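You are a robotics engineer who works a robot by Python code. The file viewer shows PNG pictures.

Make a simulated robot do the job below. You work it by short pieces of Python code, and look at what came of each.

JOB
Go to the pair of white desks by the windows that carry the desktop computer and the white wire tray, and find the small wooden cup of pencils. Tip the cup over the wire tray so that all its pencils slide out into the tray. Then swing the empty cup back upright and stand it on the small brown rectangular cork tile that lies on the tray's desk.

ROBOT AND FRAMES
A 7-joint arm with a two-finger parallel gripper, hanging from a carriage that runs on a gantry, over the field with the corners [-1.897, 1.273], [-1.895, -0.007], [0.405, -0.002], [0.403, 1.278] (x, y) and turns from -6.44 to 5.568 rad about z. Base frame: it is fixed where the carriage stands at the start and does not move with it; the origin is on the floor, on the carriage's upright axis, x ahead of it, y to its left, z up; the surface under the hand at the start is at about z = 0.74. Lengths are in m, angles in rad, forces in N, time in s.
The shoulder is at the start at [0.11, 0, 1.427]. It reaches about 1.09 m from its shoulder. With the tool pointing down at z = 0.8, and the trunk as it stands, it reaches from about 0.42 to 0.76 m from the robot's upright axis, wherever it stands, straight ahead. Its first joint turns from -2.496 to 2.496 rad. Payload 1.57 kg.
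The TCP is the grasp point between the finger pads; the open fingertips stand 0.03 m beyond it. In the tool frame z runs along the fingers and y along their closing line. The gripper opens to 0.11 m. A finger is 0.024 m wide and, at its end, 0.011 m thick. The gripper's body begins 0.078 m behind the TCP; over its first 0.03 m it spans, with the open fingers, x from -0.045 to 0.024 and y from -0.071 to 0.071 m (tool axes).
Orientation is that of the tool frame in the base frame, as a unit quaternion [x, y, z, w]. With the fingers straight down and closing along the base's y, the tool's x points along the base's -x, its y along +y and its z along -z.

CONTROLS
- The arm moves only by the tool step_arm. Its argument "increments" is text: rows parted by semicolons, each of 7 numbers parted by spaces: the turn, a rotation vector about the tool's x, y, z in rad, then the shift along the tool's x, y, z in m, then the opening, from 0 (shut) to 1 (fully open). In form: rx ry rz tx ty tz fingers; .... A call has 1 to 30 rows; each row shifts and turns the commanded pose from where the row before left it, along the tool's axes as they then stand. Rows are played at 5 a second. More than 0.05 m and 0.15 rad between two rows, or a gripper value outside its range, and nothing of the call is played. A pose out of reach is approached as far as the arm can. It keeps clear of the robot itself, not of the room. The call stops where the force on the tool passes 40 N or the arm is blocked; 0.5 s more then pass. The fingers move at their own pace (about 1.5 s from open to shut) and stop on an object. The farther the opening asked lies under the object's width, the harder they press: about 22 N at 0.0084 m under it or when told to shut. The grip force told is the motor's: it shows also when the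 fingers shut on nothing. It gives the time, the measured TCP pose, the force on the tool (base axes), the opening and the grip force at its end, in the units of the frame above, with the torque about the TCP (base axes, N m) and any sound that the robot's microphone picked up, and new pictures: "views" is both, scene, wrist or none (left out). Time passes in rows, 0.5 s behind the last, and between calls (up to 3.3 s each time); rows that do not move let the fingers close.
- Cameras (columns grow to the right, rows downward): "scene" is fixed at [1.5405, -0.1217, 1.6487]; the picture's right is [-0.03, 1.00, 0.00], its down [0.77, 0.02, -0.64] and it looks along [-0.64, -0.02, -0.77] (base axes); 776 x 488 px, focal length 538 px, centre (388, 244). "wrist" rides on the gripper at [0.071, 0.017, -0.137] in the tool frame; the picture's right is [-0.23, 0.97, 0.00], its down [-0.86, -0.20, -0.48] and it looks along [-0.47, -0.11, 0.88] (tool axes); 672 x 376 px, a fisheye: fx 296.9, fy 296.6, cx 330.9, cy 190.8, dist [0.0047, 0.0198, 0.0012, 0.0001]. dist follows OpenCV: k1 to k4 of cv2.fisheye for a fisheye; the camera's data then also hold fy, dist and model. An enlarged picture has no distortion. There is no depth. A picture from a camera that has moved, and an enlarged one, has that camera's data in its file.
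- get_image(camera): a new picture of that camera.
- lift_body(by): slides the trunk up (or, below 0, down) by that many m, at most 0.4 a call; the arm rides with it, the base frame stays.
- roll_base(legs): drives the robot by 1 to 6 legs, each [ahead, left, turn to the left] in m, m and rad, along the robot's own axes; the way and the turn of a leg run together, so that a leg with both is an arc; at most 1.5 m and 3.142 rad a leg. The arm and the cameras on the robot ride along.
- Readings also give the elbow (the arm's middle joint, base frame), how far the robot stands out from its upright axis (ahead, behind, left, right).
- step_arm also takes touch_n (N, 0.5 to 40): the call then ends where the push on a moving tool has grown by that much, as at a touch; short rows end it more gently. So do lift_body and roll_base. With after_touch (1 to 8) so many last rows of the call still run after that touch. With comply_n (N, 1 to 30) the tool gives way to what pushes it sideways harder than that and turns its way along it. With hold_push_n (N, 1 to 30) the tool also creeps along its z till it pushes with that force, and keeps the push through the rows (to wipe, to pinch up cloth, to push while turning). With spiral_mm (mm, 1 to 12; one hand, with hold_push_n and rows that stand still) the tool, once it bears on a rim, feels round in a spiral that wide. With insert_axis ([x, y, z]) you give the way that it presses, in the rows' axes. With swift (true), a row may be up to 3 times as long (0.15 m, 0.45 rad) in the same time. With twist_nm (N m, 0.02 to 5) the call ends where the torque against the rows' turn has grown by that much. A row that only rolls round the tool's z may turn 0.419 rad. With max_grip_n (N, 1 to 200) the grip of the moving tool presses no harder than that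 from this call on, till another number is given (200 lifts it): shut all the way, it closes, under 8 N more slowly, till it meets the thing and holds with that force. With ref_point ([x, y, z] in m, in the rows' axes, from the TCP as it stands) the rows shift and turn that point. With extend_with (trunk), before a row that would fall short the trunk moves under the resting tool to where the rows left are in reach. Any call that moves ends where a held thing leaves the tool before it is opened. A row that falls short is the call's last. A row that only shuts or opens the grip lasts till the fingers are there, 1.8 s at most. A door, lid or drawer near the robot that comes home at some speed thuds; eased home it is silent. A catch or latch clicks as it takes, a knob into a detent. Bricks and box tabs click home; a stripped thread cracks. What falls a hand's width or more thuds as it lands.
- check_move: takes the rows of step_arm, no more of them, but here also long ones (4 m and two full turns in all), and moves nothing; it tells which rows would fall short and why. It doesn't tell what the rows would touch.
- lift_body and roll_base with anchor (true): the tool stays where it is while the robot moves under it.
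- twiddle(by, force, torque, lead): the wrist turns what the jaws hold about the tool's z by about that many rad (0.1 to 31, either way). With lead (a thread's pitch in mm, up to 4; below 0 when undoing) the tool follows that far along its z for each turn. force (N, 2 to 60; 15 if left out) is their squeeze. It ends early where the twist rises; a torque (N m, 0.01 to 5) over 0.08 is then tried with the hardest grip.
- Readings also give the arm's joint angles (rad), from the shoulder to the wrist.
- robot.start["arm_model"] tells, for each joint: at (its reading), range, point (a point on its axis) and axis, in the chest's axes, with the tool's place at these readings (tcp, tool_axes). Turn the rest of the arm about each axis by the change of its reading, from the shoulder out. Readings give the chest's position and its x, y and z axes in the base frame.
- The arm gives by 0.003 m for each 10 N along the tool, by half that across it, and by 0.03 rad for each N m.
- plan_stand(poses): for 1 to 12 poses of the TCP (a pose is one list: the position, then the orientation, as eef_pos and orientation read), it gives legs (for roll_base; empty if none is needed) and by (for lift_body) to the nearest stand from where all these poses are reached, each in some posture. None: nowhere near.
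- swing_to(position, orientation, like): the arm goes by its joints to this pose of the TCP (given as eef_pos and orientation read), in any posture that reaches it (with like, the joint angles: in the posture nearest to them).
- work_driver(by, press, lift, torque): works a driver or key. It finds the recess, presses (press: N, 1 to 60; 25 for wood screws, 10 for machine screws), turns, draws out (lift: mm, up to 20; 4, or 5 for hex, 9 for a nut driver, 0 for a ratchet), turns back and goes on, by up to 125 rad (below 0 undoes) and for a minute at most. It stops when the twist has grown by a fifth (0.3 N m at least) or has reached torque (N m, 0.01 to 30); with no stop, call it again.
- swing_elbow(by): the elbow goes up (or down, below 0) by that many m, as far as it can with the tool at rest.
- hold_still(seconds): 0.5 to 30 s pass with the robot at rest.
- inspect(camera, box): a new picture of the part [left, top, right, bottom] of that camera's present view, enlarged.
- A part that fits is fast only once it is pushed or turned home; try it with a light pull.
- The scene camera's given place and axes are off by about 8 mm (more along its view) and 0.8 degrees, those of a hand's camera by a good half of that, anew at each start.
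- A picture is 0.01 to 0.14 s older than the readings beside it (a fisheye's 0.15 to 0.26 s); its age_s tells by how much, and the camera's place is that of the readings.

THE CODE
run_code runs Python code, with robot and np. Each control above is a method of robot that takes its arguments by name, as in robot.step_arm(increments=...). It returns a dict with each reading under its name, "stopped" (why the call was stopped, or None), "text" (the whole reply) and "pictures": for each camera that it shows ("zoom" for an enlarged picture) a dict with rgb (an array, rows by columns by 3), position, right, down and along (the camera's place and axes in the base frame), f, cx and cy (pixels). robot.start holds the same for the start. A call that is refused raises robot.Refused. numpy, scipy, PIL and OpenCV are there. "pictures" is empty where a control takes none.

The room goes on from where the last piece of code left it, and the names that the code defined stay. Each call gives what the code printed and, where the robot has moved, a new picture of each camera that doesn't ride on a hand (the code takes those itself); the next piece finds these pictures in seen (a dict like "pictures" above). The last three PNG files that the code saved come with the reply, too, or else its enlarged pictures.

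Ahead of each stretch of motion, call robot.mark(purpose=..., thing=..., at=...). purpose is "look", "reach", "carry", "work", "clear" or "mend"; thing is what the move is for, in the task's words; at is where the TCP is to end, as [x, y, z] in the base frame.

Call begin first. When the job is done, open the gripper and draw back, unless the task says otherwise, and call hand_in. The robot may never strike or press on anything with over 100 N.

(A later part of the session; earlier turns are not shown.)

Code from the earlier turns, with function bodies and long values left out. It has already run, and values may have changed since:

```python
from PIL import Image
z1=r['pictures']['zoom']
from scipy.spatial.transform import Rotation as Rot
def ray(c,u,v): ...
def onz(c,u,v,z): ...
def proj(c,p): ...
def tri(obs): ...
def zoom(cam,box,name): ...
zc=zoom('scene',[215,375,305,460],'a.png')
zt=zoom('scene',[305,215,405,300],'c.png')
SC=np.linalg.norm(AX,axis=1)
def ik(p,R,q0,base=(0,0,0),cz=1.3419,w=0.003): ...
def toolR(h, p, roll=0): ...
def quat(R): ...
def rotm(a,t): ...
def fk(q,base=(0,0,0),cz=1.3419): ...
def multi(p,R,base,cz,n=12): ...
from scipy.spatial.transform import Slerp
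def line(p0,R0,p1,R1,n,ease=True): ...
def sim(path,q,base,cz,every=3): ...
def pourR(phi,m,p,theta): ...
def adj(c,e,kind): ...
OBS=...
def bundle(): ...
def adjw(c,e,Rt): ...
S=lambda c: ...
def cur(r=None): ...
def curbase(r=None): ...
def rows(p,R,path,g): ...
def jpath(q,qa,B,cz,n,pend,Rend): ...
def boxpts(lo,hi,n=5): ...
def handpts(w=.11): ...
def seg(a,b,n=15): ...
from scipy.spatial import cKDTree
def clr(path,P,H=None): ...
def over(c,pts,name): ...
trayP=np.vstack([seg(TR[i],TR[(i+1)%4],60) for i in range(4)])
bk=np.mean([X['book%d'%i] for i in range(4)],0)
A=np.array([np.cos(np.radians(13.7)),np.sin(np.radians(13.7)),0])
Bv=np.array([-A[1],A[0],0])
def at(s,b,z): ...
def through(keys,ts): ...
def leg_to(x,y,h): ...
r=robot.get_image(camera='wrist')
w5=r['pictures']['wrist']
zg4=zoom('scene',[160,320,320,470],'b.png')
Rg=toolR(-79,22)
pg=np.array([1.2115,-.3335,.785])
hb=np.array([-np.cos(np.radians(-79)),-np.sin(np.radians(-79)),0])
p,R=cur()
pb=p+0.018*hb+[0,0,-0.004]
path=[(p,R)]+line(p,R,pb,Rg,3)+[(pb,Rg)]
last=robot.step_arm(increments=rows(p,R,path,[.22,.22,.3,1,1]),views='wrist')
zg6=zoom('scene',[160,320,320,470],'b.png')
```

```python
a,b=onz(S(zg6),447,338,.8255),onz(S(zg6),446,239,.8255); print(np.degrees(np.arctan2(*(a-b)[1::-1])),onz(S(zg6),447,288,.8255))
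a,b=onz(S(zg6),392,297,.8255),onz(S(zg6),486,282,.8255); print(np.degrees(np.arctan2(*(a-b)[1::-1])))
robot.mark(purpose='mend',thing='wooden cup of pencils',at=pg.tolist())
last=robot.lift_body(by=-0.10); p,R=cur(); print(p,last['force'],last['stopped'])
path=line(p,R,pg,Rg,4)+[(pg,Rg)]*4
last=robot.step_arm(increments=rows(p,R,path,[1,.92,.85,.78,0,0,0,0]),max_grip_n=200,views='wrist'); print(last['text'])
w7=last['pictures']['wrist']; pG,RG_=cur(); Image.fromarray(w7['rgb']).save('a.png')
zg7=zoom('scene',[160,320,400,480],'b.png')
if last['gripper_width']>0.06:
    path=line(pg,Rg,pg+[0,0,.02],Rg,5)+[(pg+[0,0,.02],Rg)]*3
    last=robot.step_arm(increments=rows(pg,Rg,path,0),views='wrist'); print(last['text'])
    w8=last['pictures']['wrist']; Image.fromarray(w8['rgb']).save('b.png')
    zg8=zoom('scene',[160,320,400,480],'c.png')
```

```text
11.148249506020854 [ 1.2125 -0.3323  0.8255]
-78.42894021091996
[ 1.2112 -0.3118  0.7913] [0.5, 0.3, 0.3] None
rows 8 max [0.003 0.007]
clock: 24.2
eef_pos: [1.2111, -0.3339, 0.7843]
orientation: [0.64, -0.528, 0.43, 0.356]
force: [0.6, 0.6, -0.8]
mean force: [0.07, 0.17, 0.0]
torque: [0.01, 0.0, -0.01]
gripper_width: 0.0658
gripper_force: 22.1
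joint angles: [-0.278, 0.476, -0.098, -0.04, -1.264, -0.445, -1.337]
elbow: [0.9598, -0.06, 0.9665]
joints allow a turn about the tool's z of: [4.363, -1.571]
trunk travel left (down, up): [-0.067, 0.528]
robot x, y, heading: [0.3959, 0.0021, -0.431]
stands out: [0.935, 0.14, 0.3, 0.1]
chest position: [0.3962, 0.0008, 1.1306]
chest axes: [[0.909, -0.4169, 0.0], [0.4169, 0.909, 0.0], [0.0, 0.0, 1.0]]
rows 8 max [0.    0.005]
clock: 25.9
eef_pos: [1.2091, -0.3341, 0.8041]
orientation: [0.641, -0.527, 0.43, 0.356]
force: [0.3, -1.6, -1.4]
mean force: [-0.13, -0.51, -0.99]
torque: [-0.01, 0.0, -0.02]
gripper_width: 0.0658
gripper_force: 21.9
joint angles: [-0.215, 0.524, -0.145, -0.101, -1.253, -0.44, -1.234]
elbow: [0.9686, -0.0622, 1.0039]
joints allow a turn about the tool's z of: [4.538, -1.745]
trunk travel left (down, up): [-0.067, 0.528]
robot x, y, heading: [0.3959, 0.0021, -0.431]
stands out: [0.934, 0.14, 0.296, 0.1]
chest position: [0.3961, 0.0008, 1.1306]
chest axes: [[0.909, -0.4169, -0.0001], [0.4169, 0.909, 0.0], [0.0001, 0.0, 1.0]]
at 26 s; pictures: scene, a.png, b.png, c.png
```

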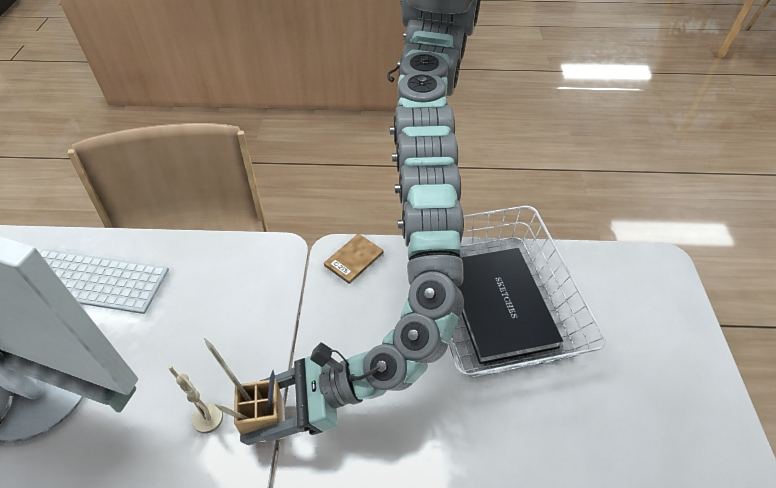

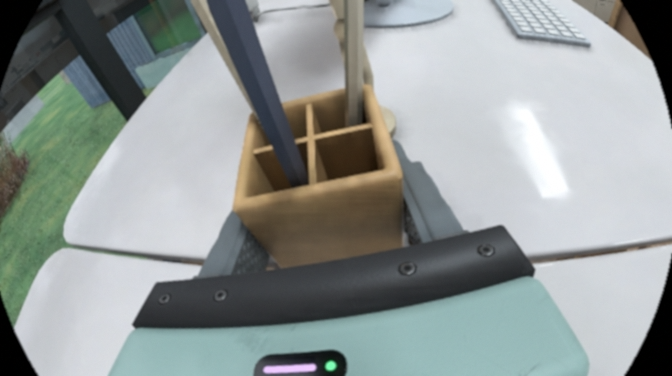

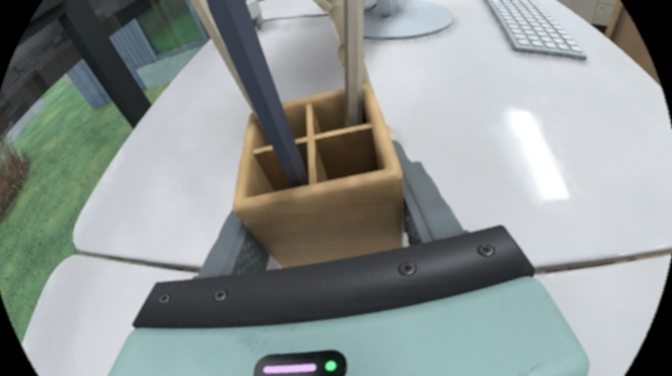

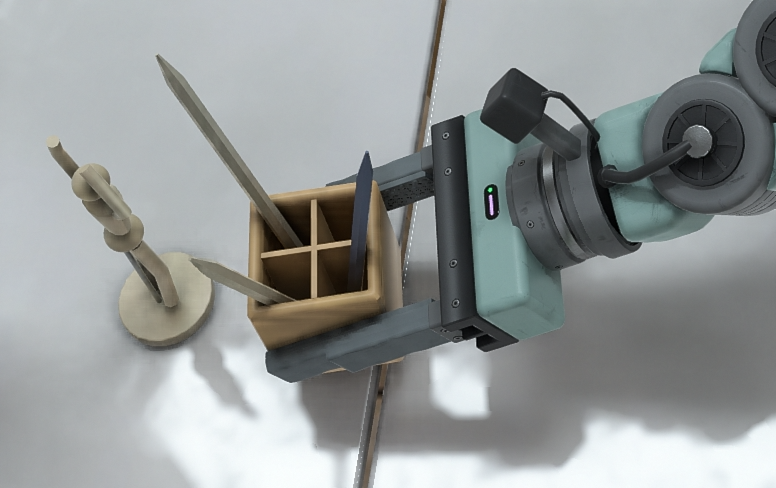

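```python
cup0=np.array([1.2111,-.3326,.7405]); Rcup=Rot.from_rotvec([0,0,np.arctan2(RG_[1,2],RG_[0,2])+np.pi/2]).as_matrix()
cup_t=RG_.T@(cup0-pG); cupR_t=RG_.T@Rcup; TH=np.degrees(np.arcsin(-RG_[2,2])); print(cup_t,TH)
CP=boxpts((-.034,-.034,0),(.034,.034,.086))@cupR_t.T+cup_t
HC=np.vstack([handpts(.066),CP])
robot.mark(purpose='carry',thing='wooden cup of pencils',at=[1.068,0.058,0.915])
last=robot.lift_body(by=0.11,touch_n=20); print(last['text'])
w9=robot.get_image(camera='wrist')['pictures']['wrist']; Image.fromarray(w9['rgb']).save('a.png')
```

```text
[-0.0411 -0.0003  0.0153] 22.131925129694697
clock: 33.2
eef_pos: [1.2091, -0.3353, 0.9129]
orientation: [0.641, -0.526, 0.43, 0.357]
force: [-0.1, -0.6, -1.0]
torque: [-0.02, 0.02, -0.01]
gripper_width: 0.0658
gripper_force: 21.7
joint angles: [-0.202, 0.525, -0.154, -0.105, -1.251, -0.442, -1.229]
elbow: [0.9668, -0.065, 1.1143]
trunk travel left (down, up): [-0.177, 0.418]
robot x, y, heading: [0.3959, 0.0021, -0.431]
stands out: [0.934, 0.14, 0.296, 0.1]
chest position: [0.3963, 0.0009, 1.2376]
chest axes: [[0.909, -0.4169, -0.0002], [0.4169, 0.909, 0.0], [0.0001, -0.0001, 1.0]]
at 33 s; pictures: scene, a.png
```

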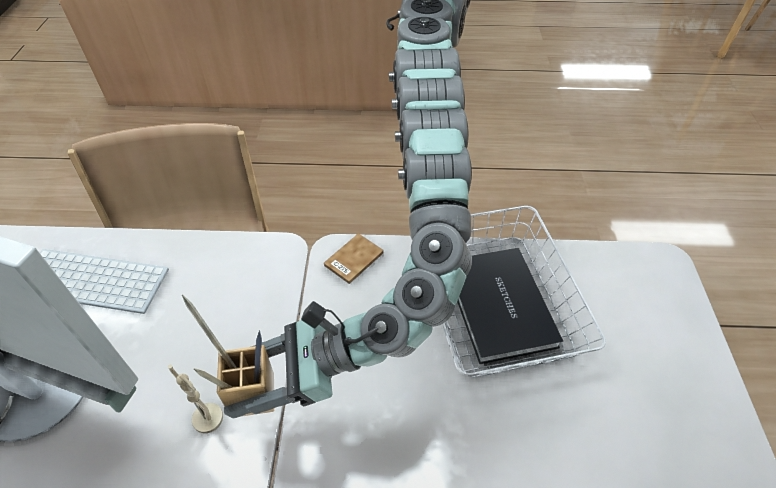

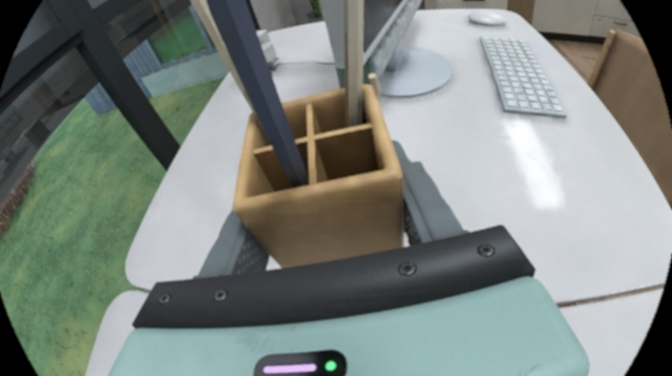

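```python
B0,czp=curbase(); q=np.array(last['joint angles'])
Bp=(0.19,0.20,B0[2]+np.radians(13)); pa,Ra,_=fk(q,Bp,czp); print(pa)
robot.mark(purpose='carry',thing='wooden cup of pencils',at=pa.tolist())
last=robot.roll_base(legs=[leg_to(*Bp)]); print(last['text'])
w4=robot.get_image(camera='wrist')['pictures']['wrist']; Image.fromarray(w4['rgb']).save('a.png'); p4_,R4_=cur()
```

```text
[1.0545 0.055  0.9095]
clock: 35.5
eef_pos: [1.0594, 0.0539, 0.9138]
orientation: [0.696, -0.452, 0.466, 0.307]
force: [-0.6, 0.7, -2.0]
torque: [-0.01, -0.03, -0.02]
gripper_width: 0.0658
gripper_force: 22.3
joint angles: [-0.204, 0.527, -0.154, -0.105, -1.25, -0.442, -1.229]
elbow: [0.7643, 0.2651, 1.1152]
trunk travel left (down, up): [-0.176, 0.419]
robot x, y, heading: [0.1922, 0.1995, -0.208]
stands out: [0.934, 0.14, 0.296, 0.1]
chest position: [0.193, 0.2013, 1.2375]
chest axes: [[0.9789, -0.2044, -0.0002], [0.2044, 0.9789, 0.0], [0.0002, -0.0001, 1.0]]
at 35 s; pictures: scene, a.png
```

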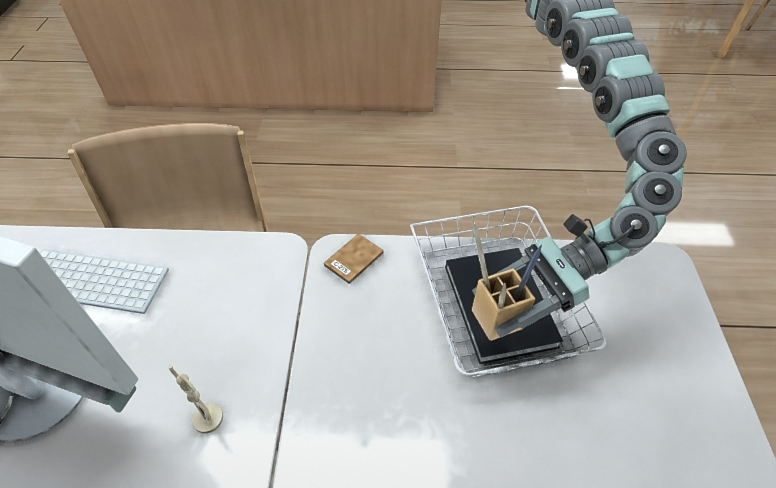

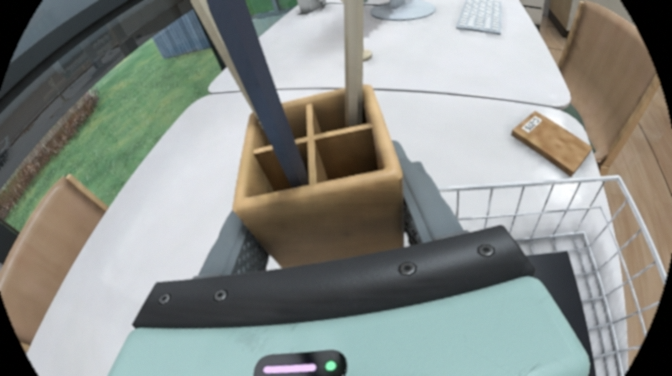

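```python
zw4=zoom('wrist',[495,90,645,240],'a.png')
p,R=cur(); B,cz=curbase(); q=np.array(last['joint angles'])
keys=[(0,p,R),(7,at(.118,-.025,.908),None),(13,at(.126,-.003,.889),pourR(85,193.7,15,TH)),(22,at(.116,-.003,.885),pourR(112,193.7,12,TH)),(26,at(.088,-.003,.91),pourR(125,193.7,9,TH)),(30,at(.058,-.003,.94),pourR(140,193.7,5,TH))]
keys[1]=(7,keys[1][1],Slerp([0,13],Rot.from_matrix([R,keys[2][2]]))(7).as_matrix())
path=through(keys,range(1,31))
qq=sim(path,q,B,cz); print(clr(path,trayP,HC)); print([round((a+HC@b.T)[:,2].min(),3) for a,b in path])
print(robot.check_move(increments=rows(p,R,path,0))['text'])
```

```text
2 [ -7.  92. -26. -26. -71. -75. -48.] err 0.0000 elbow [0.76 0.27 1.12] minz 0.978
5 [ -2.  90. -33. -25. -73. -76. -26.] err 0.0000 elbow [0.75 0.27 1.11] minz 0.972
8 [  0.  86. -38. -21. -78. -77.  -6.] err 0.0000 elbow [0.74 0.27 1.09] minz 0.959
11 [ -1.  80. -37. -14. -84. -78.  14.] err 0.0000 elbow [0.73 0.27 1.06] minz 0.939
14 [  4.  76. -43. -11. -89. -78.  26.] err 0.0000 elbow [0.72 0.26 1.04] minz 0.931
17 [ 12.  73. -51. -11. -94. -77.  36.] err 0.0000 elbow [0.71 0.25 1.03] minz 0.927
20 [  19.   69.  -58.  -10. -100.  -76.   45.] err 0.0000 elbow [0.69 0.24 1.03] minz 0.923
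23 [  32.   65.  -71.  -14. -109.  -76.   55.] err 0.0000 elbow [0.67 0.22 1.02] minz 0.926
26 [  30.   22.  -72.   40. -139.  -45.   38.] err 0.0001 elbow [0.6  0.28 0.96] minz 0.942
29 [  21.   12.  -72.   68. -133.  -23.   34.] err 0.0000 elbow [0.57 0.3  0.95] minz 0.949
[0.066 0.068 0.069 0.068 0.065 0.06  0.054 0.048 0.042 0.037 0.034 0.033 0.031 0.029 0.028 0.027 0.027 0.028 0.029 0.029 0.03  0.031 0.035 0.036
 0.038 0.041 0.043 0.046 0.048 0.051]
[np.float64(0.866), np.float64(0.862), np.float64(0.859), np.float64(0.856), np.float64(0.854), np.float64(0.852), np.float64(0.85), np.float64(0.849), np.float64(0.846), np.float64(0.841), np.float64(0.837), np.float64(0.834), np.float64(0.834), np.float64(0.832), np.float64(0.831), np.float64(0.831), np.float64(0.83), np.float64(0.83), np.float64(0.83), np.float64(0.83), np.float64(0.83), np.float64(0.828), np.float64(0.829), np.float64(0.834), np.float64(0.837), np.float64(0.84), np.float64(0.842), np.float64(0.845), np.float64(0.848), np.float64(0.852)]
rows 30 max [0.118 0.012]
every row is in reach
at 35 s; pictures: scene, a.png
```

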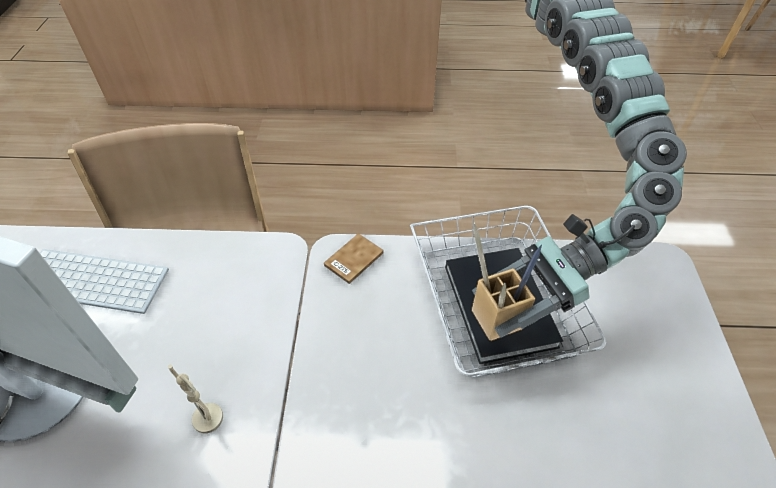

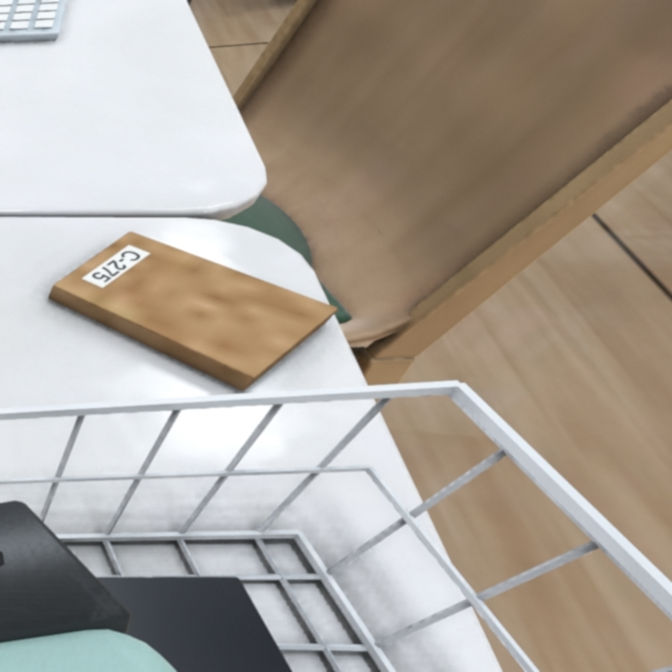

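```python
for n,uv in [('tile0',(337,309)),('tile1',(252,378)),('tile2',(52,284)),('tile3',(131,232)),('tray0',(461,383)),('book0',(238,578))]: OBS[n].append((zw4,R4_,*uv))
es,ew,X=bundle()
for k,v in X.items(): print(k,v)
```

```text
cost 28.59251237676129 scene [ 0.0076  0.0077  0.0084  0.0003 -0.0086  0.0049] wrist [ 0.0027  0.0016 -0.0035  0.0034  0.0043  0.0063]
book0 [ 0.856  -0.0161  0.7657]
book1 [0.8193 0.1398 0.7689]
book2 [1.0423 0.1938 0.7681]
book3 [1.0809 0.0392 0.7703]
tile0 [ 0.7713 -0.2063  0.7466]
tile1 [ 0.8174 -0.1491  0.7454]
tile2 [ 0.9035 -0.2169  0.7476]
tile3 [ 0.8561 -0.2752  0.7466]
tray0 [ 0.7978 -0.0894  0.8108]
cross [ 1.2136 -0.3326  0.8244]
d_near [ 1.1874 -0.3381  0.8241]
d_right [ 1.2192 -0.3585  0.8247]
in_nl [ 1.1824 -0.3114  0.8259]
blue [ 1.2445 -0.284   0.9149]
pen2 [ 1.2604 -0.3627  0.9104]
bot_fl [ 1.239  -0.2933  0.7397]
bot_nl [ 1.1758 -0.3091  0.7358]
at 35 s; pictures: none, as the robot has not moved
```

```python
pour=path
robot.mark(purpose='work',thing='tip the cup of pencils over the wire tray',at=pour[21][0].tolist())
last=robot.step_arm(increments=rows(p,R,pour[:22],0),views='wrist'); print(last['text'])
Image.fromarray(last['pictures']['wrist']['rgb']).save('a.png')
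zp=zoom('scene',[390,190,680,400],'b.png')
```

```text
rows 22 max [0.118 0.007]
clock: 41.0
eef_pos: [1.0623, 0.1153, 0.8858]
orientation: [-0.095, 0.771, -0.503, 0.379]
force: [0.4, 0.2, -0.3]
torque: [0.01, 0.04, -0.01]
gripper_width: 0.0658
gripper_force: 22.5
joint angles: [-0.284, 0.274, -0.136, 0.208, -1.471, -0.367, 0.304]
elbow: [0.6607, 0.2812, 0.926]
joints allow a turn about the tool's z of: [2.618, -4.363]
trunk travel left (down, up): [-0.176, 0.419]
robot x, y, heading: [0.1918, 0.1998, -0.208]
stands out: [0.907, 0.14, 0.299, 0.1]
chest position: [0.1927, 0.2015, 1.2375]
chest axes: [[0.9789, -0.2043, 0.0], [0.2043, 0.9789, -0.0001], [0.0, 0.0001, 1.0]]
heard: thud
at 41 s; pictures: scene, a.png, b.png
```

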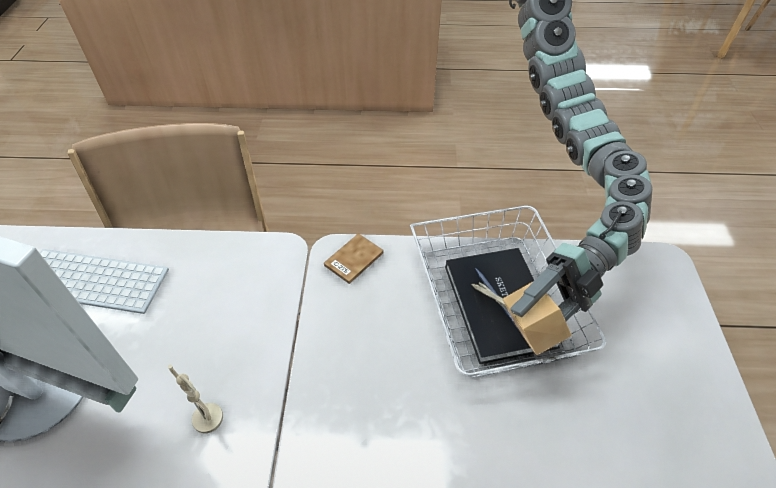

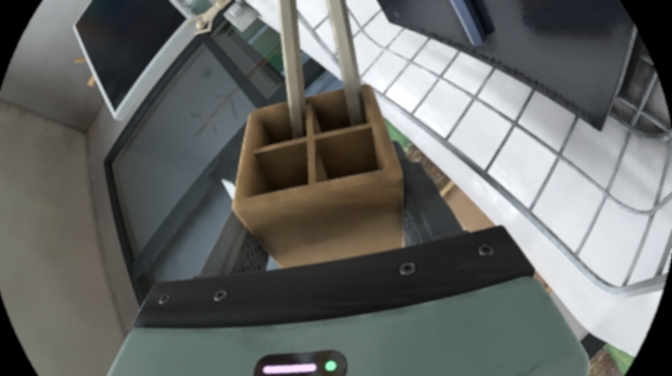

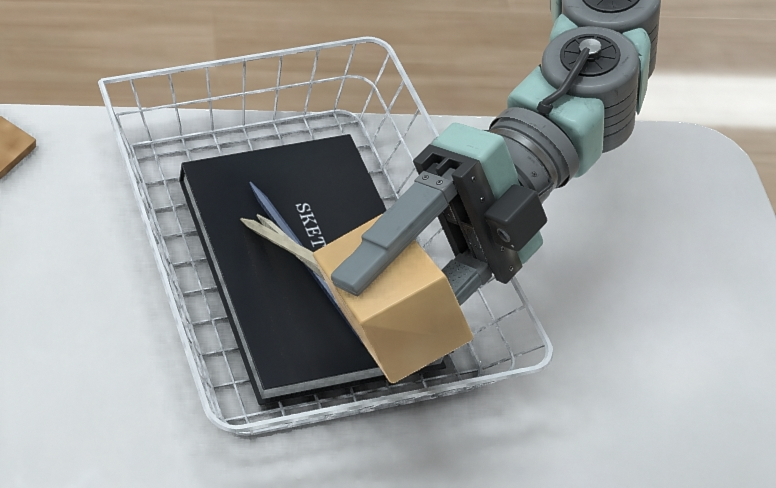

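```python
w10=robot.get_image(camera='wrist')['pictures']['wrist']; Image.fromarray(w10['rgb']).save('a.png')
zp=zoom('scene',[430,235,600,375],'b.png')
p,R=cur(); B,cz=curbase(); q=np.array(last['joint angles'])
keys=[(0,pour[21][0],pour[21][1]),(7,at(.09,.0,.905),pourR(125,193.7,11,TH)),(14,at(.065,.0,.935),pourR(138,193.7,8,TH))]
path=through(keys,range(1,15))
T=cKDTree(trayP); qq=q
print('now',T.query(fk(q,B,cz)[2])[0].min())
for a,b in path:
    qq,e=ik(a,b,qq,B,cz); P=fk(qq,B,cz)[2]; print(np.degrees(qq*SC).round(),round(e,4),P[9].round(3),T.query(P)[0].min().round(3))
print(clr(path,trayP,HC))
```

```text
now 0.11325067385495659
[-16.  45. -17.  52. -84. -62.  17.] 0.0 [0.655 0.28  0.925] 0.114
[-15.  43. -17.  55. -83. -61.  16.] 0.0 [0.648 0.279 0.92 ] 0.116
[-15.  41. -18.  59. -83. -60.  16.] 0.0 [0.642 0.278 0.916] 0.118
[-14.  40. -19.  62. -82. -58.  15.] 0.0 [0.635 0.277 0.913] 0.121
[-14.  38. -20.  66. -82. -57.  15.] 0.0 [0.629 0.277 0.91 ] 0.123
[-13.  36. -21.  69. -81. -56.  15.] 0.0 [0.624 0.276 0.907] 0.126
[-13.  35. -21.  71. -80. -54.  14.] 0.0 [0.618 0.275 0.904] 0.128
[-12.  33. -22.  75. -79. -53.  13.] 0.0 [0.611 0.274 0.902] 0.131
[-11.  32. -23.  78. -77. -51.  12.] 0.0 [0.605 0.273 0.899] 0.134
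[-11.  30. -24.  81. -76. -49.  11.] 0.0 [0.6   0.272 0.898] 0.137
[-10.  29. -25.  84. -74. -47.  10.] 0.0 [0.594 0.271 0.896] 0.14
[-10.  27. -26.  86. -72. -45.   9.] 0.0 [0.589 0.27  0.894] 0.143
[ -9.  26. -26.  89. -70. -44.   7.] 0.0 [0.584 0.268 0.893] 0.146
[ -9.  25. -27.  92. -67. -42.   6.] 0.0 [0.579 0.267 0.892] 0.15
[0.035 0.037 0.037 0.038 0.038 0.039 0.04  0.041 0.043 0.045 0.047 0.05  0.052 0.055]
at 41 s; pictures: a.png, b.png
```

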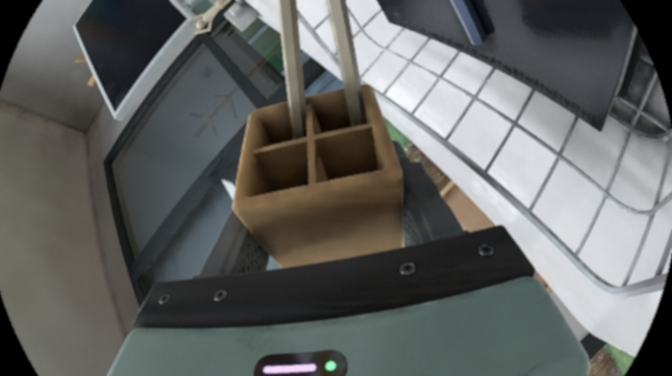

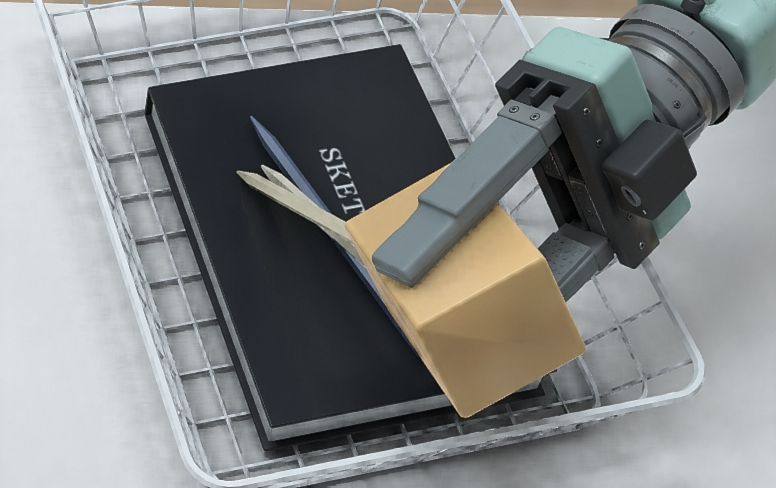

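```python
keys=[(0,pour[21][0],pour[21][1]),(9,at(.088,.016,.905),pourR(128,193.7,11,TH))]
path2=through(keys,range(1,10)); print(clr(path2,trayP,HC))
robot.mark(purpose='work',thing='tip the cup of pencils over the wire tray',at=path2[-1][0].tolist())
last=robot.step_arm(increments=rows(*pour[21],path2+[path2[-1]]*2,0),views='wrist'); print(last['text'])
Image.fromarray(last['pictures']['wrist']['rgb']).save('a.png')
zp=zoom('scene',[400,195,640,385],'b.png')
```

```text
[0.035 0.036 0.035 0.035 0.034 0.034 0.033 0.033 0.033]
rows 11 max [0.038 0.004]
clock: 43.2
eef_pos: [1.0306, 0.1267, 0.9044]
orientation: [-0.028, 0.77, -0.397, 0.498]
force: [0.0, -0.7, -1.0]
mean force: [-0.12, -0.05, -0.92]
torque: [-0.02, 0.03, 0.0]
gripper_width: 0.0658
gripper_force: 21.9
joint angles: [-0.23, 0.188, -0.195, 0.328, -1.381, -0.304, 0.265]
elbow: [0.6057, 0.282, 0.8993]
joints allow a turn about the tool's z of: [2.618, -3.665]
trunk travel left (down, up): [-0.176, 0.419]
robot x, y, heading: [0.1918, 0.1998, -0.208]
stands out: [0.876, 0.14, 0.272, 0.1]
chest position: [0.1925, 0.2015, 1.2375]
chest axes: [[0.9789, -0.2043, -0.0001], [0.2043, 0.9789, -0.0001], [0.0002, 0.0, 1.0]]
at 43 s; pictures: scene, a.png, b.png
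```

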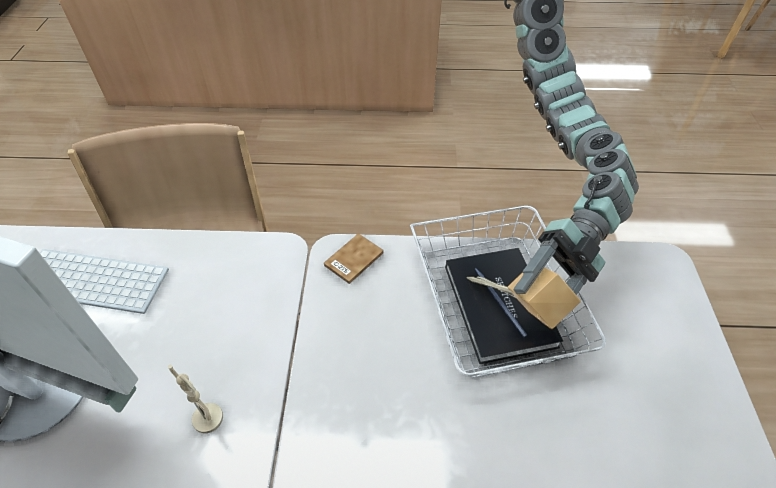

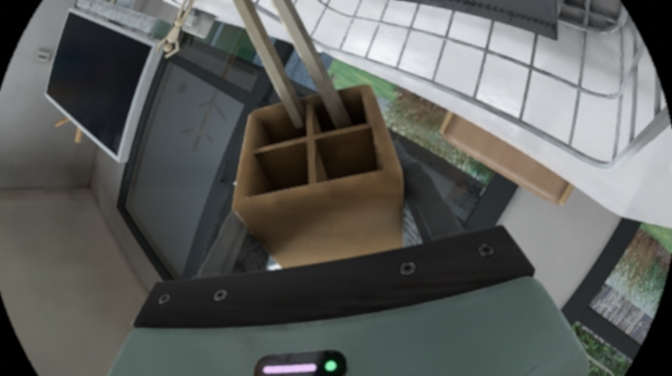

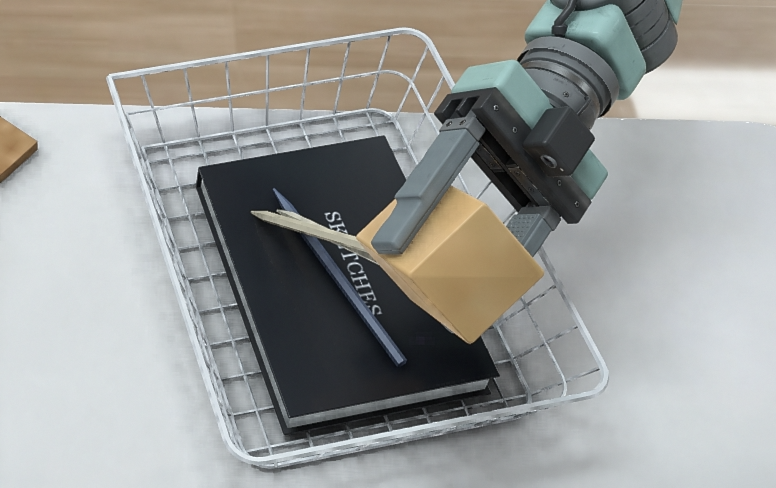

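```python
p,R=cur(); w11=last['pictures']['wrist']; W=adjw(w11,ew,R)
def sb(P): d=P-bk; return np.array([d@A,d@Bv,P[2]])
Rc_=R@cupR_t; c0=p+R@cup_t; u=Rc_[:,2]; mouth=c0+0.085*u
print('mouth',sb(mouth),'u',u@A,u@Bv,u[2])
def onplane(c,uu,vv,P,n):
    o,d=ray(c,uu,vv); return o+d*((P-o)@n)/(d@n)
for tip,wv in [((251,212),(298,120)),((277,210),(337,112))]:
    t=onz(S(zp),*tip,.77); m=onplane(W,*wv,mouth,u); print('tip',sb(t),'at mouth',sb(m),np.linalg.norm(t-m),proj(W,t),proj(W,(t+m)/2))
print('blue',sb(onz(S(zp),274,189,.772)),sb(onz(S(zp),402,364,.772)))
zp2=zoom('scene',[450,245,560,345],'a.png')
```

```text
mouth [0.0553 0.0164 0.8796] u -0.784267683097444 0.00032045058644908353 -0.6204225161616789
tip [-0.0612 -0.0544  0.77  ] at mouth [0.0575 0.0005 0.8767] 0.16883231913426766 [ 158.0544 -179.083 ] [222.222  -41.9949]
tip [-0.0589 -0.0337  0.77  ] at mouth [0.0668 0.0124 0.865 ] 0.16415096666771054 [ 172.5092 -199.7649] [255.224  -51.4703]
blue [-0.0779 -0.0304  0.772 ] [0.093  0.0124 0.772 ]
at 43 s; pictures: a.png
```

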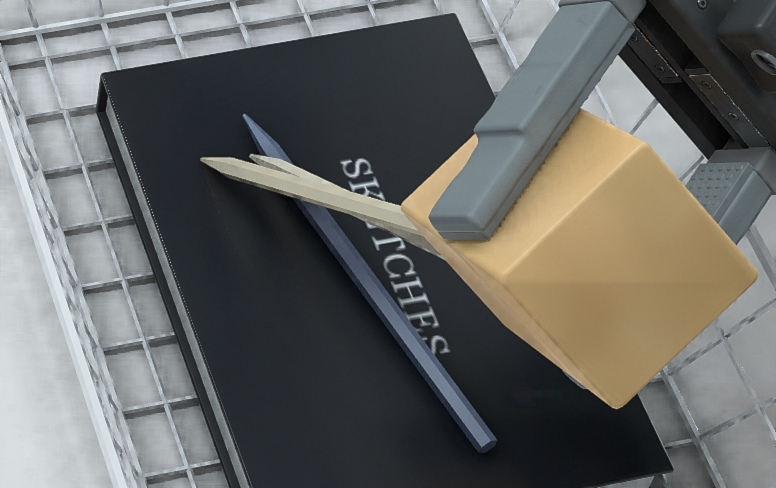

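```python
keys=[(0,*path2[-1]),(8,at(.122,.016,.922),pourR(133,193.7,10,TH))]
path3=through(keys,range(1,9)); print(clr(path3,trayP,HC))
robot.mark(purpose='work',thing='tip the cup of pencils over the wire tray',at=path3[-1][0].tolist())
last=robot.step_arm(increments=rows(*path2[-1],path3,0),views='wrist'); print(last['text'])
Image.fromarray(last['pictures']['wrist']['rgb']).save('a.png')
zp=zoom('scene',[400,195,640,385],'b.png')
```

```text
[0.034 0.036 0.037 0.038 0.04  0.041 0.043 0.044]
rows 8 max [0.014 0.005]
clock: 45.3
eef_pos: [1.0637, 0.1361, 0.9209]
orientation: [-0.016, 0.766, -0.357, 0.535]
force: [-0.2, 0.2, -2.1]
torque: [-0.01, -0.01, -0.01]
gripper_width: 0.0658
gripper_force: 21.5
joint angles: [-0.204, 0.215, -0.19, 0.304, -1.337, -0.283, 0.36]
elbow: [0.6281, 0.2707, 0.9135]
joints allow a turn about the tool's z of: [2.618, -3.665]
trunk travel left (down, up): [-0.176, 0.419]
robot x, y, heading: [0.1918, 0.1998, -0.208]
stands out: [0.907, 0.14, 0.27, 0.1]
chest position: [0.1915, 0.2008, 1.2377]
chest axes: [[0.9789, -0.2043, -0.0003], [0.2043, 0.9789, 0.0], [0.0003, 0.0, 1.0]]
heard: thud
at 45 s; pictures: scene, a.png, b.png
```

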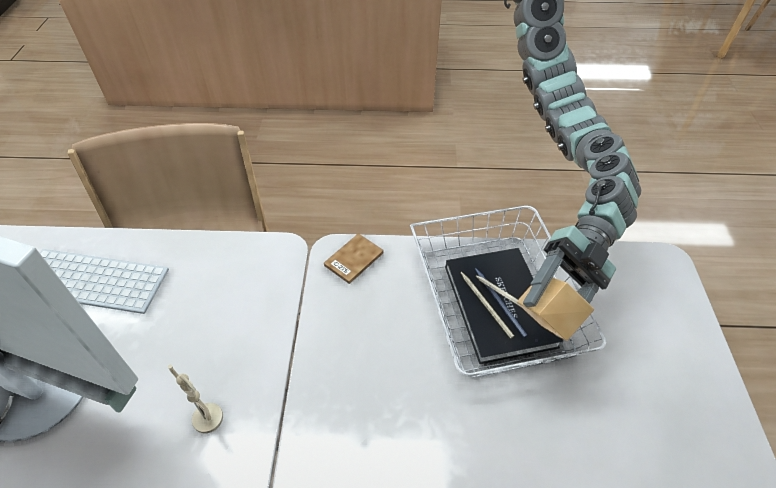

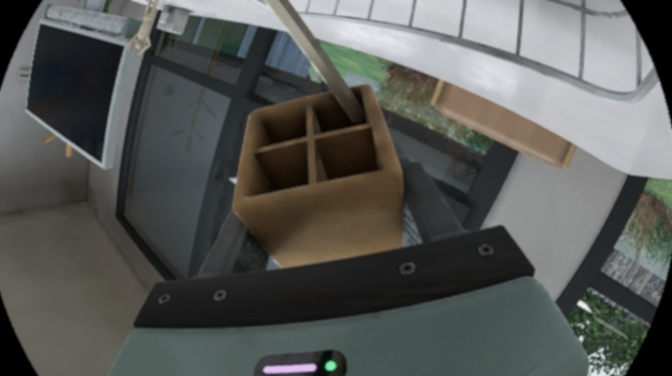

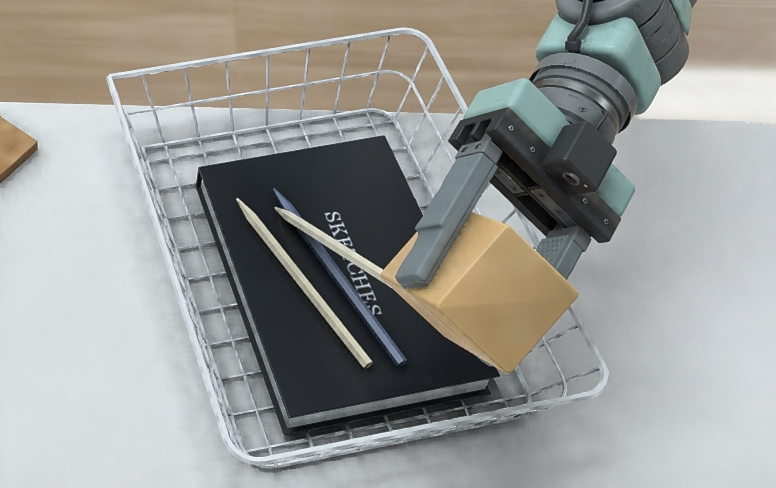

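```python
keys=[(0,*path3[-1]),(6,at(.140,.016,.940),pourR(137,193.7,9,TH))]
path4=through(keys,range(1,7)); print(clr(path4,trayP,HC))
robot.mark(purpose='work',thing='tip the cup of pencils over the wire tray',at=path4[-1][0].tolist())
last=robot.step_arm(increments=rows(*path3[-1],path4,0),views='wrist'); print(last['text'])
Image.fromarray(last['pictures']['wrist']['rgb']).save('a.png')
zp=zoom('scene',[400,195,640,385],'b.png')
```

```text
[0.046 0.048 0.051 0.053 0.055 0.057]
rows 6 max [0.016 0.004]
clock: 47.2
eef_pos: [1.0801, 0.1413, 0.941]
orientation: [-0.007, 0.761, -0.322, 0.563]
force: [-0.4, -0.7, -1.0]
torque: [0.02, 0.03, 0.0]
gripper_width: 0.0658
gripper_force: 21.8
joint angles: [-0.164, 0.225, -0.206, 0.302, -1.285, -0.264, 0.36]
elbow: [0.6386, 0.2659, 0.9237]
joints allow a turn about the tool's z of: [2.618, -3.84]
trunk travel left (down, up): [-0.176, 0.419]
robot x, y, heading: [0.1918, 0.1998, -0.208]
stands out: [0.922, 0.14, 0.263, 0.1]
chest position: [0.1917, 0.2008, 1.2377]
chest axes: [[0.9789, -0.2043, -0.0001], [0.2043, 0.9789, 0.0], [0.0001, 0.0, 1.0]]
heard: thud
at 47 s; pictures: scene, a.png, b.png
```

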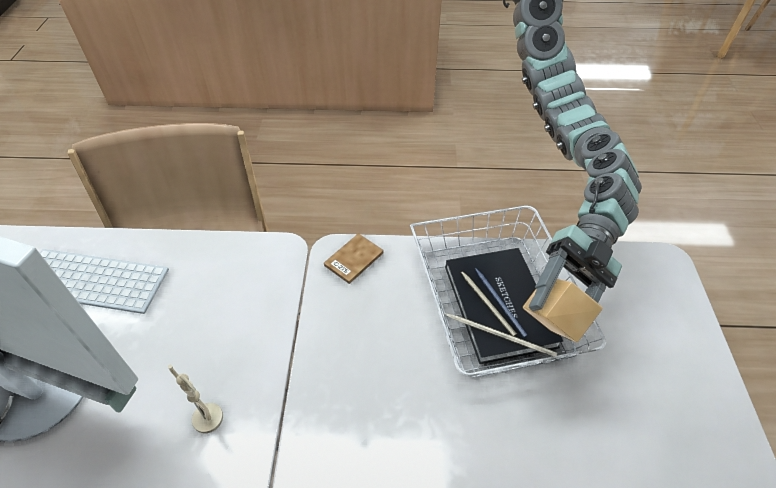

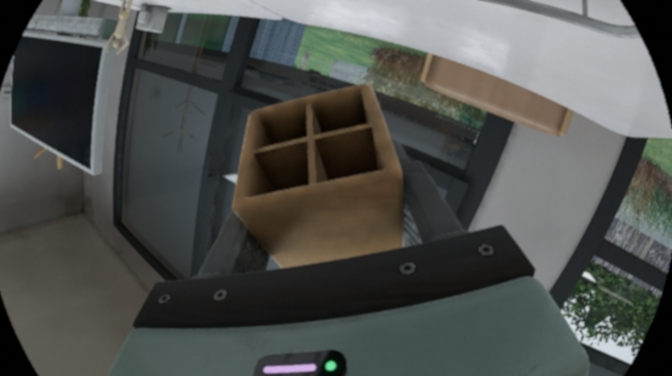

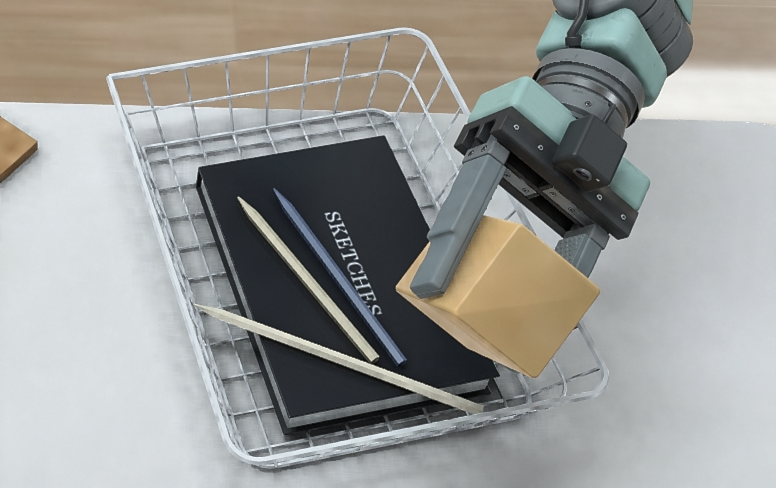

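```python
zp3=zoom('scene',[425,255,595,385],'a.png')
zw7=zoom('wrist',[225,70,425,270],'b.png')
tile=np.mean([X['tile%d'%i] for i in range(4)],0); d=X['tile3']-X['tile0']+X['tile2']-X['tile1']; d2=X['tile1']-X['tile0']+X['tile2']-X['tile3']
print(tile,np.degrees(np.arctan2(d[1],d[0])),np.degrees(np.arctan2(d2[1],d2[0])),np.linalg.norm(d)/2,np.linalg.norm(d2)/2)
print(sb(onz(S(zp),194,305,.772)),sb(onz(S(zp),481,410,.772)))
for h in (-39,-37):
  for sh in (0,.006):
    Rp=toolR(h,TH); pl=np.array([tile[0],tile[1],.749])+sh*np.array([.777,-.629,0])-Rp@cup_t
    print(h,sh,pl,clr([(pl,Rp)],trayP,HC),clr([(pl,Rp)],trayP,handpts(.085)),clr([(pl,Rp)],trayP,handpts(.11)))
```

```text
[ 0.8371 -0.2119  0.7466] -38.67916406719077 51.0129348141988 0.10947014303650243 0.07429023756399629
[ 0.0139 -0.1221  0.772 ] [0.1394 0.0539 0.772 ]
-39 0 [ 0.8379 -0.2129  0.7928] [0.011] [0.011] [0.011]
-39 0.006 [ 0.8425 -0.2167  0.7928] [0.011] [0.011] [0.011]
-37 0 [ 0.8379 -0.2129  0.7928] [0.015] [0.015] [0.015]
-37 0.006 [ 0.8426 -0.2167  0.7928] [0.015] [0.015] [0.015]
at 47 s; pictures: a.png, b.png
```

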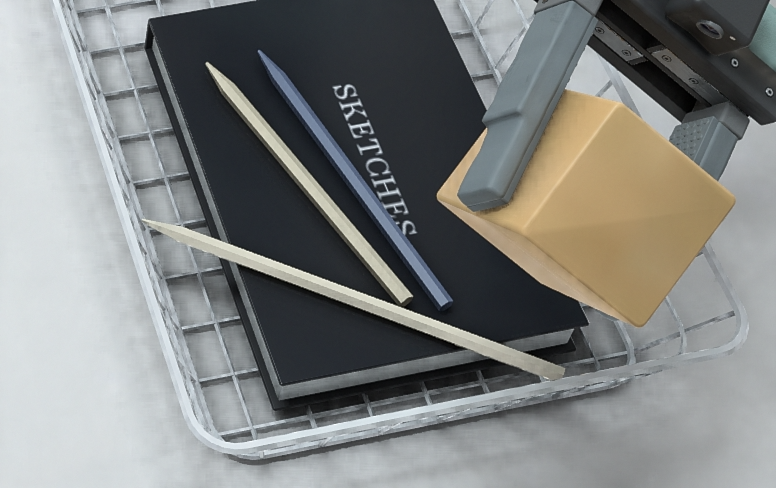

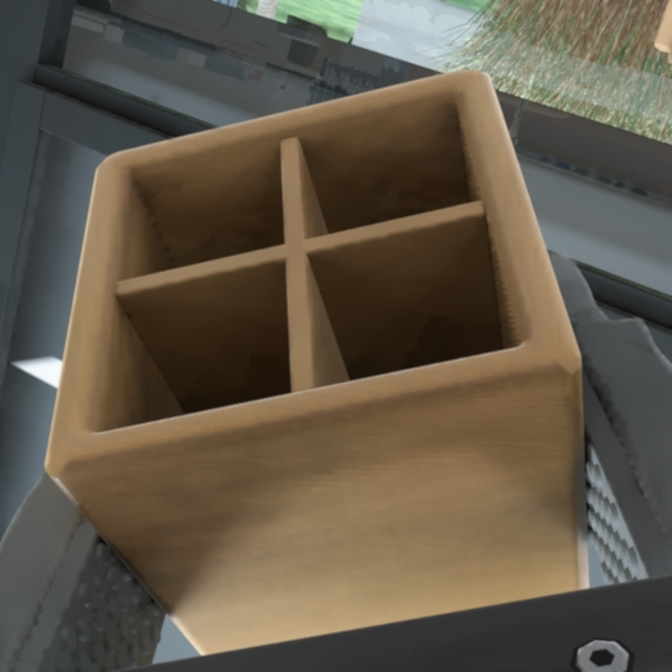

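```python
p,R=cur(); B,cz=curbase(); q=np.array(last['joint angles'])
Rp=toolR(-36.5,TH); pl=np.array([tile[0],tile[1],.749])+0.003*np.array([.777,-.629,0])-Rp@cup_t
Bn=(-0.035,0.015,B[2]); sh=np.array([Bn[0]-B[0],Bn[1]-B[1],0])
pu=pl-sh; pu[2]=0.895; print(pl,pu)
path5=line(*path4[-1],pu,Rp,23)
s=np.arange(1,24)/23; s=0.5*s+0.5*(3*s**2-2*s**3)
path5=[(a+[0,0,0.008*4*t*(1-t)],b) for (a,b),t in zip(path5,s)]
qq=sim(path5,q,B,cz); print(clr(path5,trayP,HC))
print(robot.check_move(increments=rows(*path4[-1],path5+line(pu,Rp,pl-sh-[0,0,.005],Rp,5),0))['text'])
print(clr([(pu+sh*t,Rp) for t in np.linspace(0,1,10)],trayP,HC))
qq=sim(line(pu+sh,Rp,pl,Rp,6),qq,Bn,cz); print(T.query(fk(qq,Bn,cz)[2])[0].round(3))
```

```text
[ 0.8402 -0.2148  0.7928] [ 1.0669 -0.029   0.895 ]
2 [ -6.  38. -26.  71. -70. -44.   2.] err 0.0000 elbow [0.64 0.26 0.93] minz 0.921
5 [ -2.  37. -29.  73. -64. -43. -25.] err 0.0000 elbow [0.64 0.24 0.93] minz 0.923
8 [  2.  37. -31.  75. -57. -44. -55.] err 0.0000 elbow [0.64 0.23 0.93] minz 0.927
11 [  5.  38. -32.  75. -53. -47. -83.] err 0.0000 elbow [0.64 0.21 0.94] minz 0.931
14 [   7.   39.  -31.   74.  -52.  -50. -107.] err 0.0000 elbow [0.65 0.2  0.94] minz 0.935
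17 [   8.   40.  -29.   71.  -52.  -51. -126.] err 0.0000 elbow [0.66 0.18 0.94] minz 0.936
20 [   8.   41.  -27.   68.  -53.  -51. -140.] err 0.0000 elbow [0.66 0.17 0.94] minz 0.936
22 [   8.   42.  -26.   67.  -54.  -50. -146.] err 0.0000 elbow [0.66 0.17 0.94] minz 0.936
[0.062 0.069 0.074 0.077 0.075 0.073 0.071 0.072 0.07  0.069 0.067 0.063 0.061 0.061 0.054 0.047 0.044 0.043 0.042 0.042 0.041 0.041 0.041]
rows 28 max [0.14  0.027]
every row is in reach
[0.041 0.041 0.041 0.041 0.043 0.049 0.057 0.068 0.079 0.091]
2 [   6.   41.  -21.   59.  -56.  -44. -137.] err 0.0000 elbow [ 0.43 -0.02  0.92] minz 0.909
5 [   3.   42.  -15.   49.  -61.  -39. -124.] err 0.0000 elbow [ 0.42 -0.03  0.9 ] minz 0.858
[0.856 0.808 0.765 0.715 0.661 0.604 0.547 0.486 0.423 0.361 0.303 0.251 0.196 0.146 0.104]
at 47 s; pictures: scene
```

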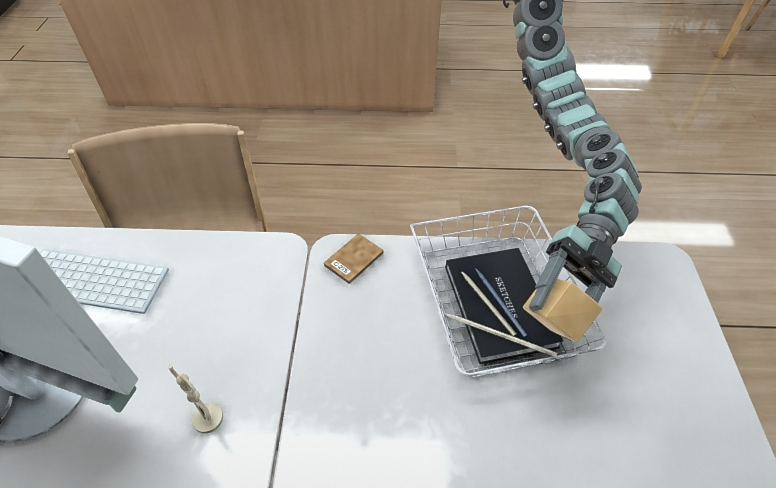

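```python
robot.mark(purpose='carry',thing='empty wooden cup to the cork tile',at=pl.tolist())
last=robot.step_arm(increments=rows(*path4[-1],path5,0)); print(last['text'])
p,R=cur()
if last['stopped'] is None and last['gripper_width']>0.06 and np.linalg.norm(p-pu)<0.01:
    bx,by,bh=last['robot x, y, heading']
    last=robot.roll_base(legs=[leg_to(bx+pl[0]-p[0],by+pl[1]-p[1],bh)]); print(last['text'])
w12=robot.get_image(camera='wrist')['pictures']['wrist']; Image.fromarray(w12['rgb']).save('a.png')
zp4=zoom('scene',[280,130,620,390],'b.png')
```

```text
rows 23 max [0.14 0.01]
clock: 52.3
eef_pos: [1.0685, -0.028, 0.8955]
orientation: [0.787, -0.26, 0.531, 0.175]
force: [-0.1, 0.4, -0.8]
torque: [0.01, 0.03, 0.01]
gripper_width: 0.0658
gripper_force: 21.5
joint angles: [0.442, 0.234, -0.435, 0.236, -1.288, -0.257, -2.461]
elbow: [0.6559, 0.1694, 0.9641]
joints allow a turn about the tool's z of: [5.411, -0.873]
trunk travel left (down, up): [-0.176, 0.419]
robot x, y, heading: [0.1918, 0.1998, -0.208]
stands out: [0.952, 0.14, 0.136, 0.119]
chest position: [0.1926, 0.2013, 1.2392]
chest axes: [[0.9789, -0.2043, 0.0], [0.2043, 0.9789, -0.0001], [0.0, 0.0001, 1.0]]
clock: 54.6
eef_pos: [0.8399, -0.2163, 0.8949]
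orientation: [0.787, -0.259, 0.531, 0.175]
force: [-0.7, -0.3, -1.0]
torque: [0.02, 0.02, -0.02]
gripper_width: 0.0658
gripper_force: 21.9
joint angles: [0.442, 0.234, -0.435, 0.236, -1.286, -0.257, -2.461]
elbow: [0.4284, -0.0205, 0.9627]
trunk travel left (down, up): [-0.177, 0.418]
robot x, y, heading: [-0.0365, 0.0113, -0.204]
stands out: [0.952, 0.14, 0.136, 0.119]
chest position: [-0.0363, 0.0097, 1.2382]
chest axes: [[0.9792, -0.2027, -0.0002], [0.2027, 0.9792, -0.0001], [0.0002, 0.0, 1.0]]
at 55 s; pictures: scene, a.png, b.png
```

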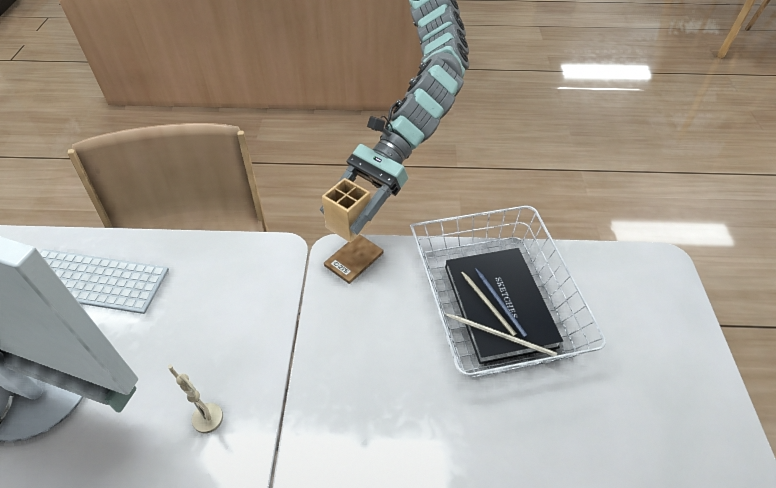

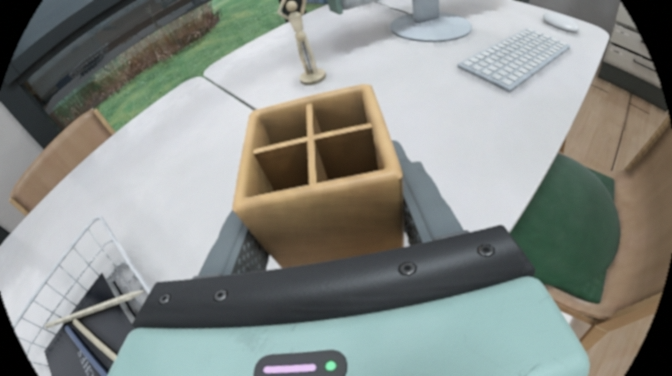

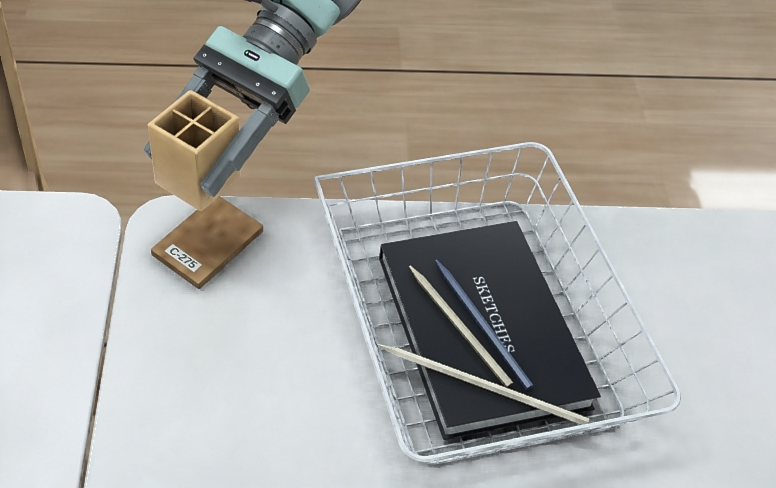

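```python
p,R=cur(); zq=zoom('scene',[300,135,450,290],'a.png')
c0=p+R@cup_t; Rc_=R@cupR_t; print(c0,Rc_[:,2])
pts=[c0+Rc_@[a*.033,b*.033,z] for z in (0,.085) for a in (-1,1) for b in (-1,1)]+[c0+Rc_@[0,0,.085]]+[X['tile%d'%i] for i in range(4)]+[X['tray0']]+[p+R@[x,-.06,z] for x in (-.028,.028) for z in (-.078,-.13)]
over(S(zq),pts,'b.png'); print(proj(S(zq),c0+Rc_@[0,0,.085]))
for z in (.7466,.75): print(np.mean([onz(S(zt),*uv,z) for uv in [(409,105),(552,202),(356,380),(208,274)]],0))
zw8=zoom('wrist',[10,215,170,375],'c.png')
```

```text
[ 0.8391 -0.2154  0.8511] [-0.0029  0.0006  1.    ]
[300.4566 188.0757]
[ 0.8373 -0.2119  0.7466]
[ 0.84   -0.2115  0.75  ]
at 55 s; pictures: a.png, b.png, c.png
```

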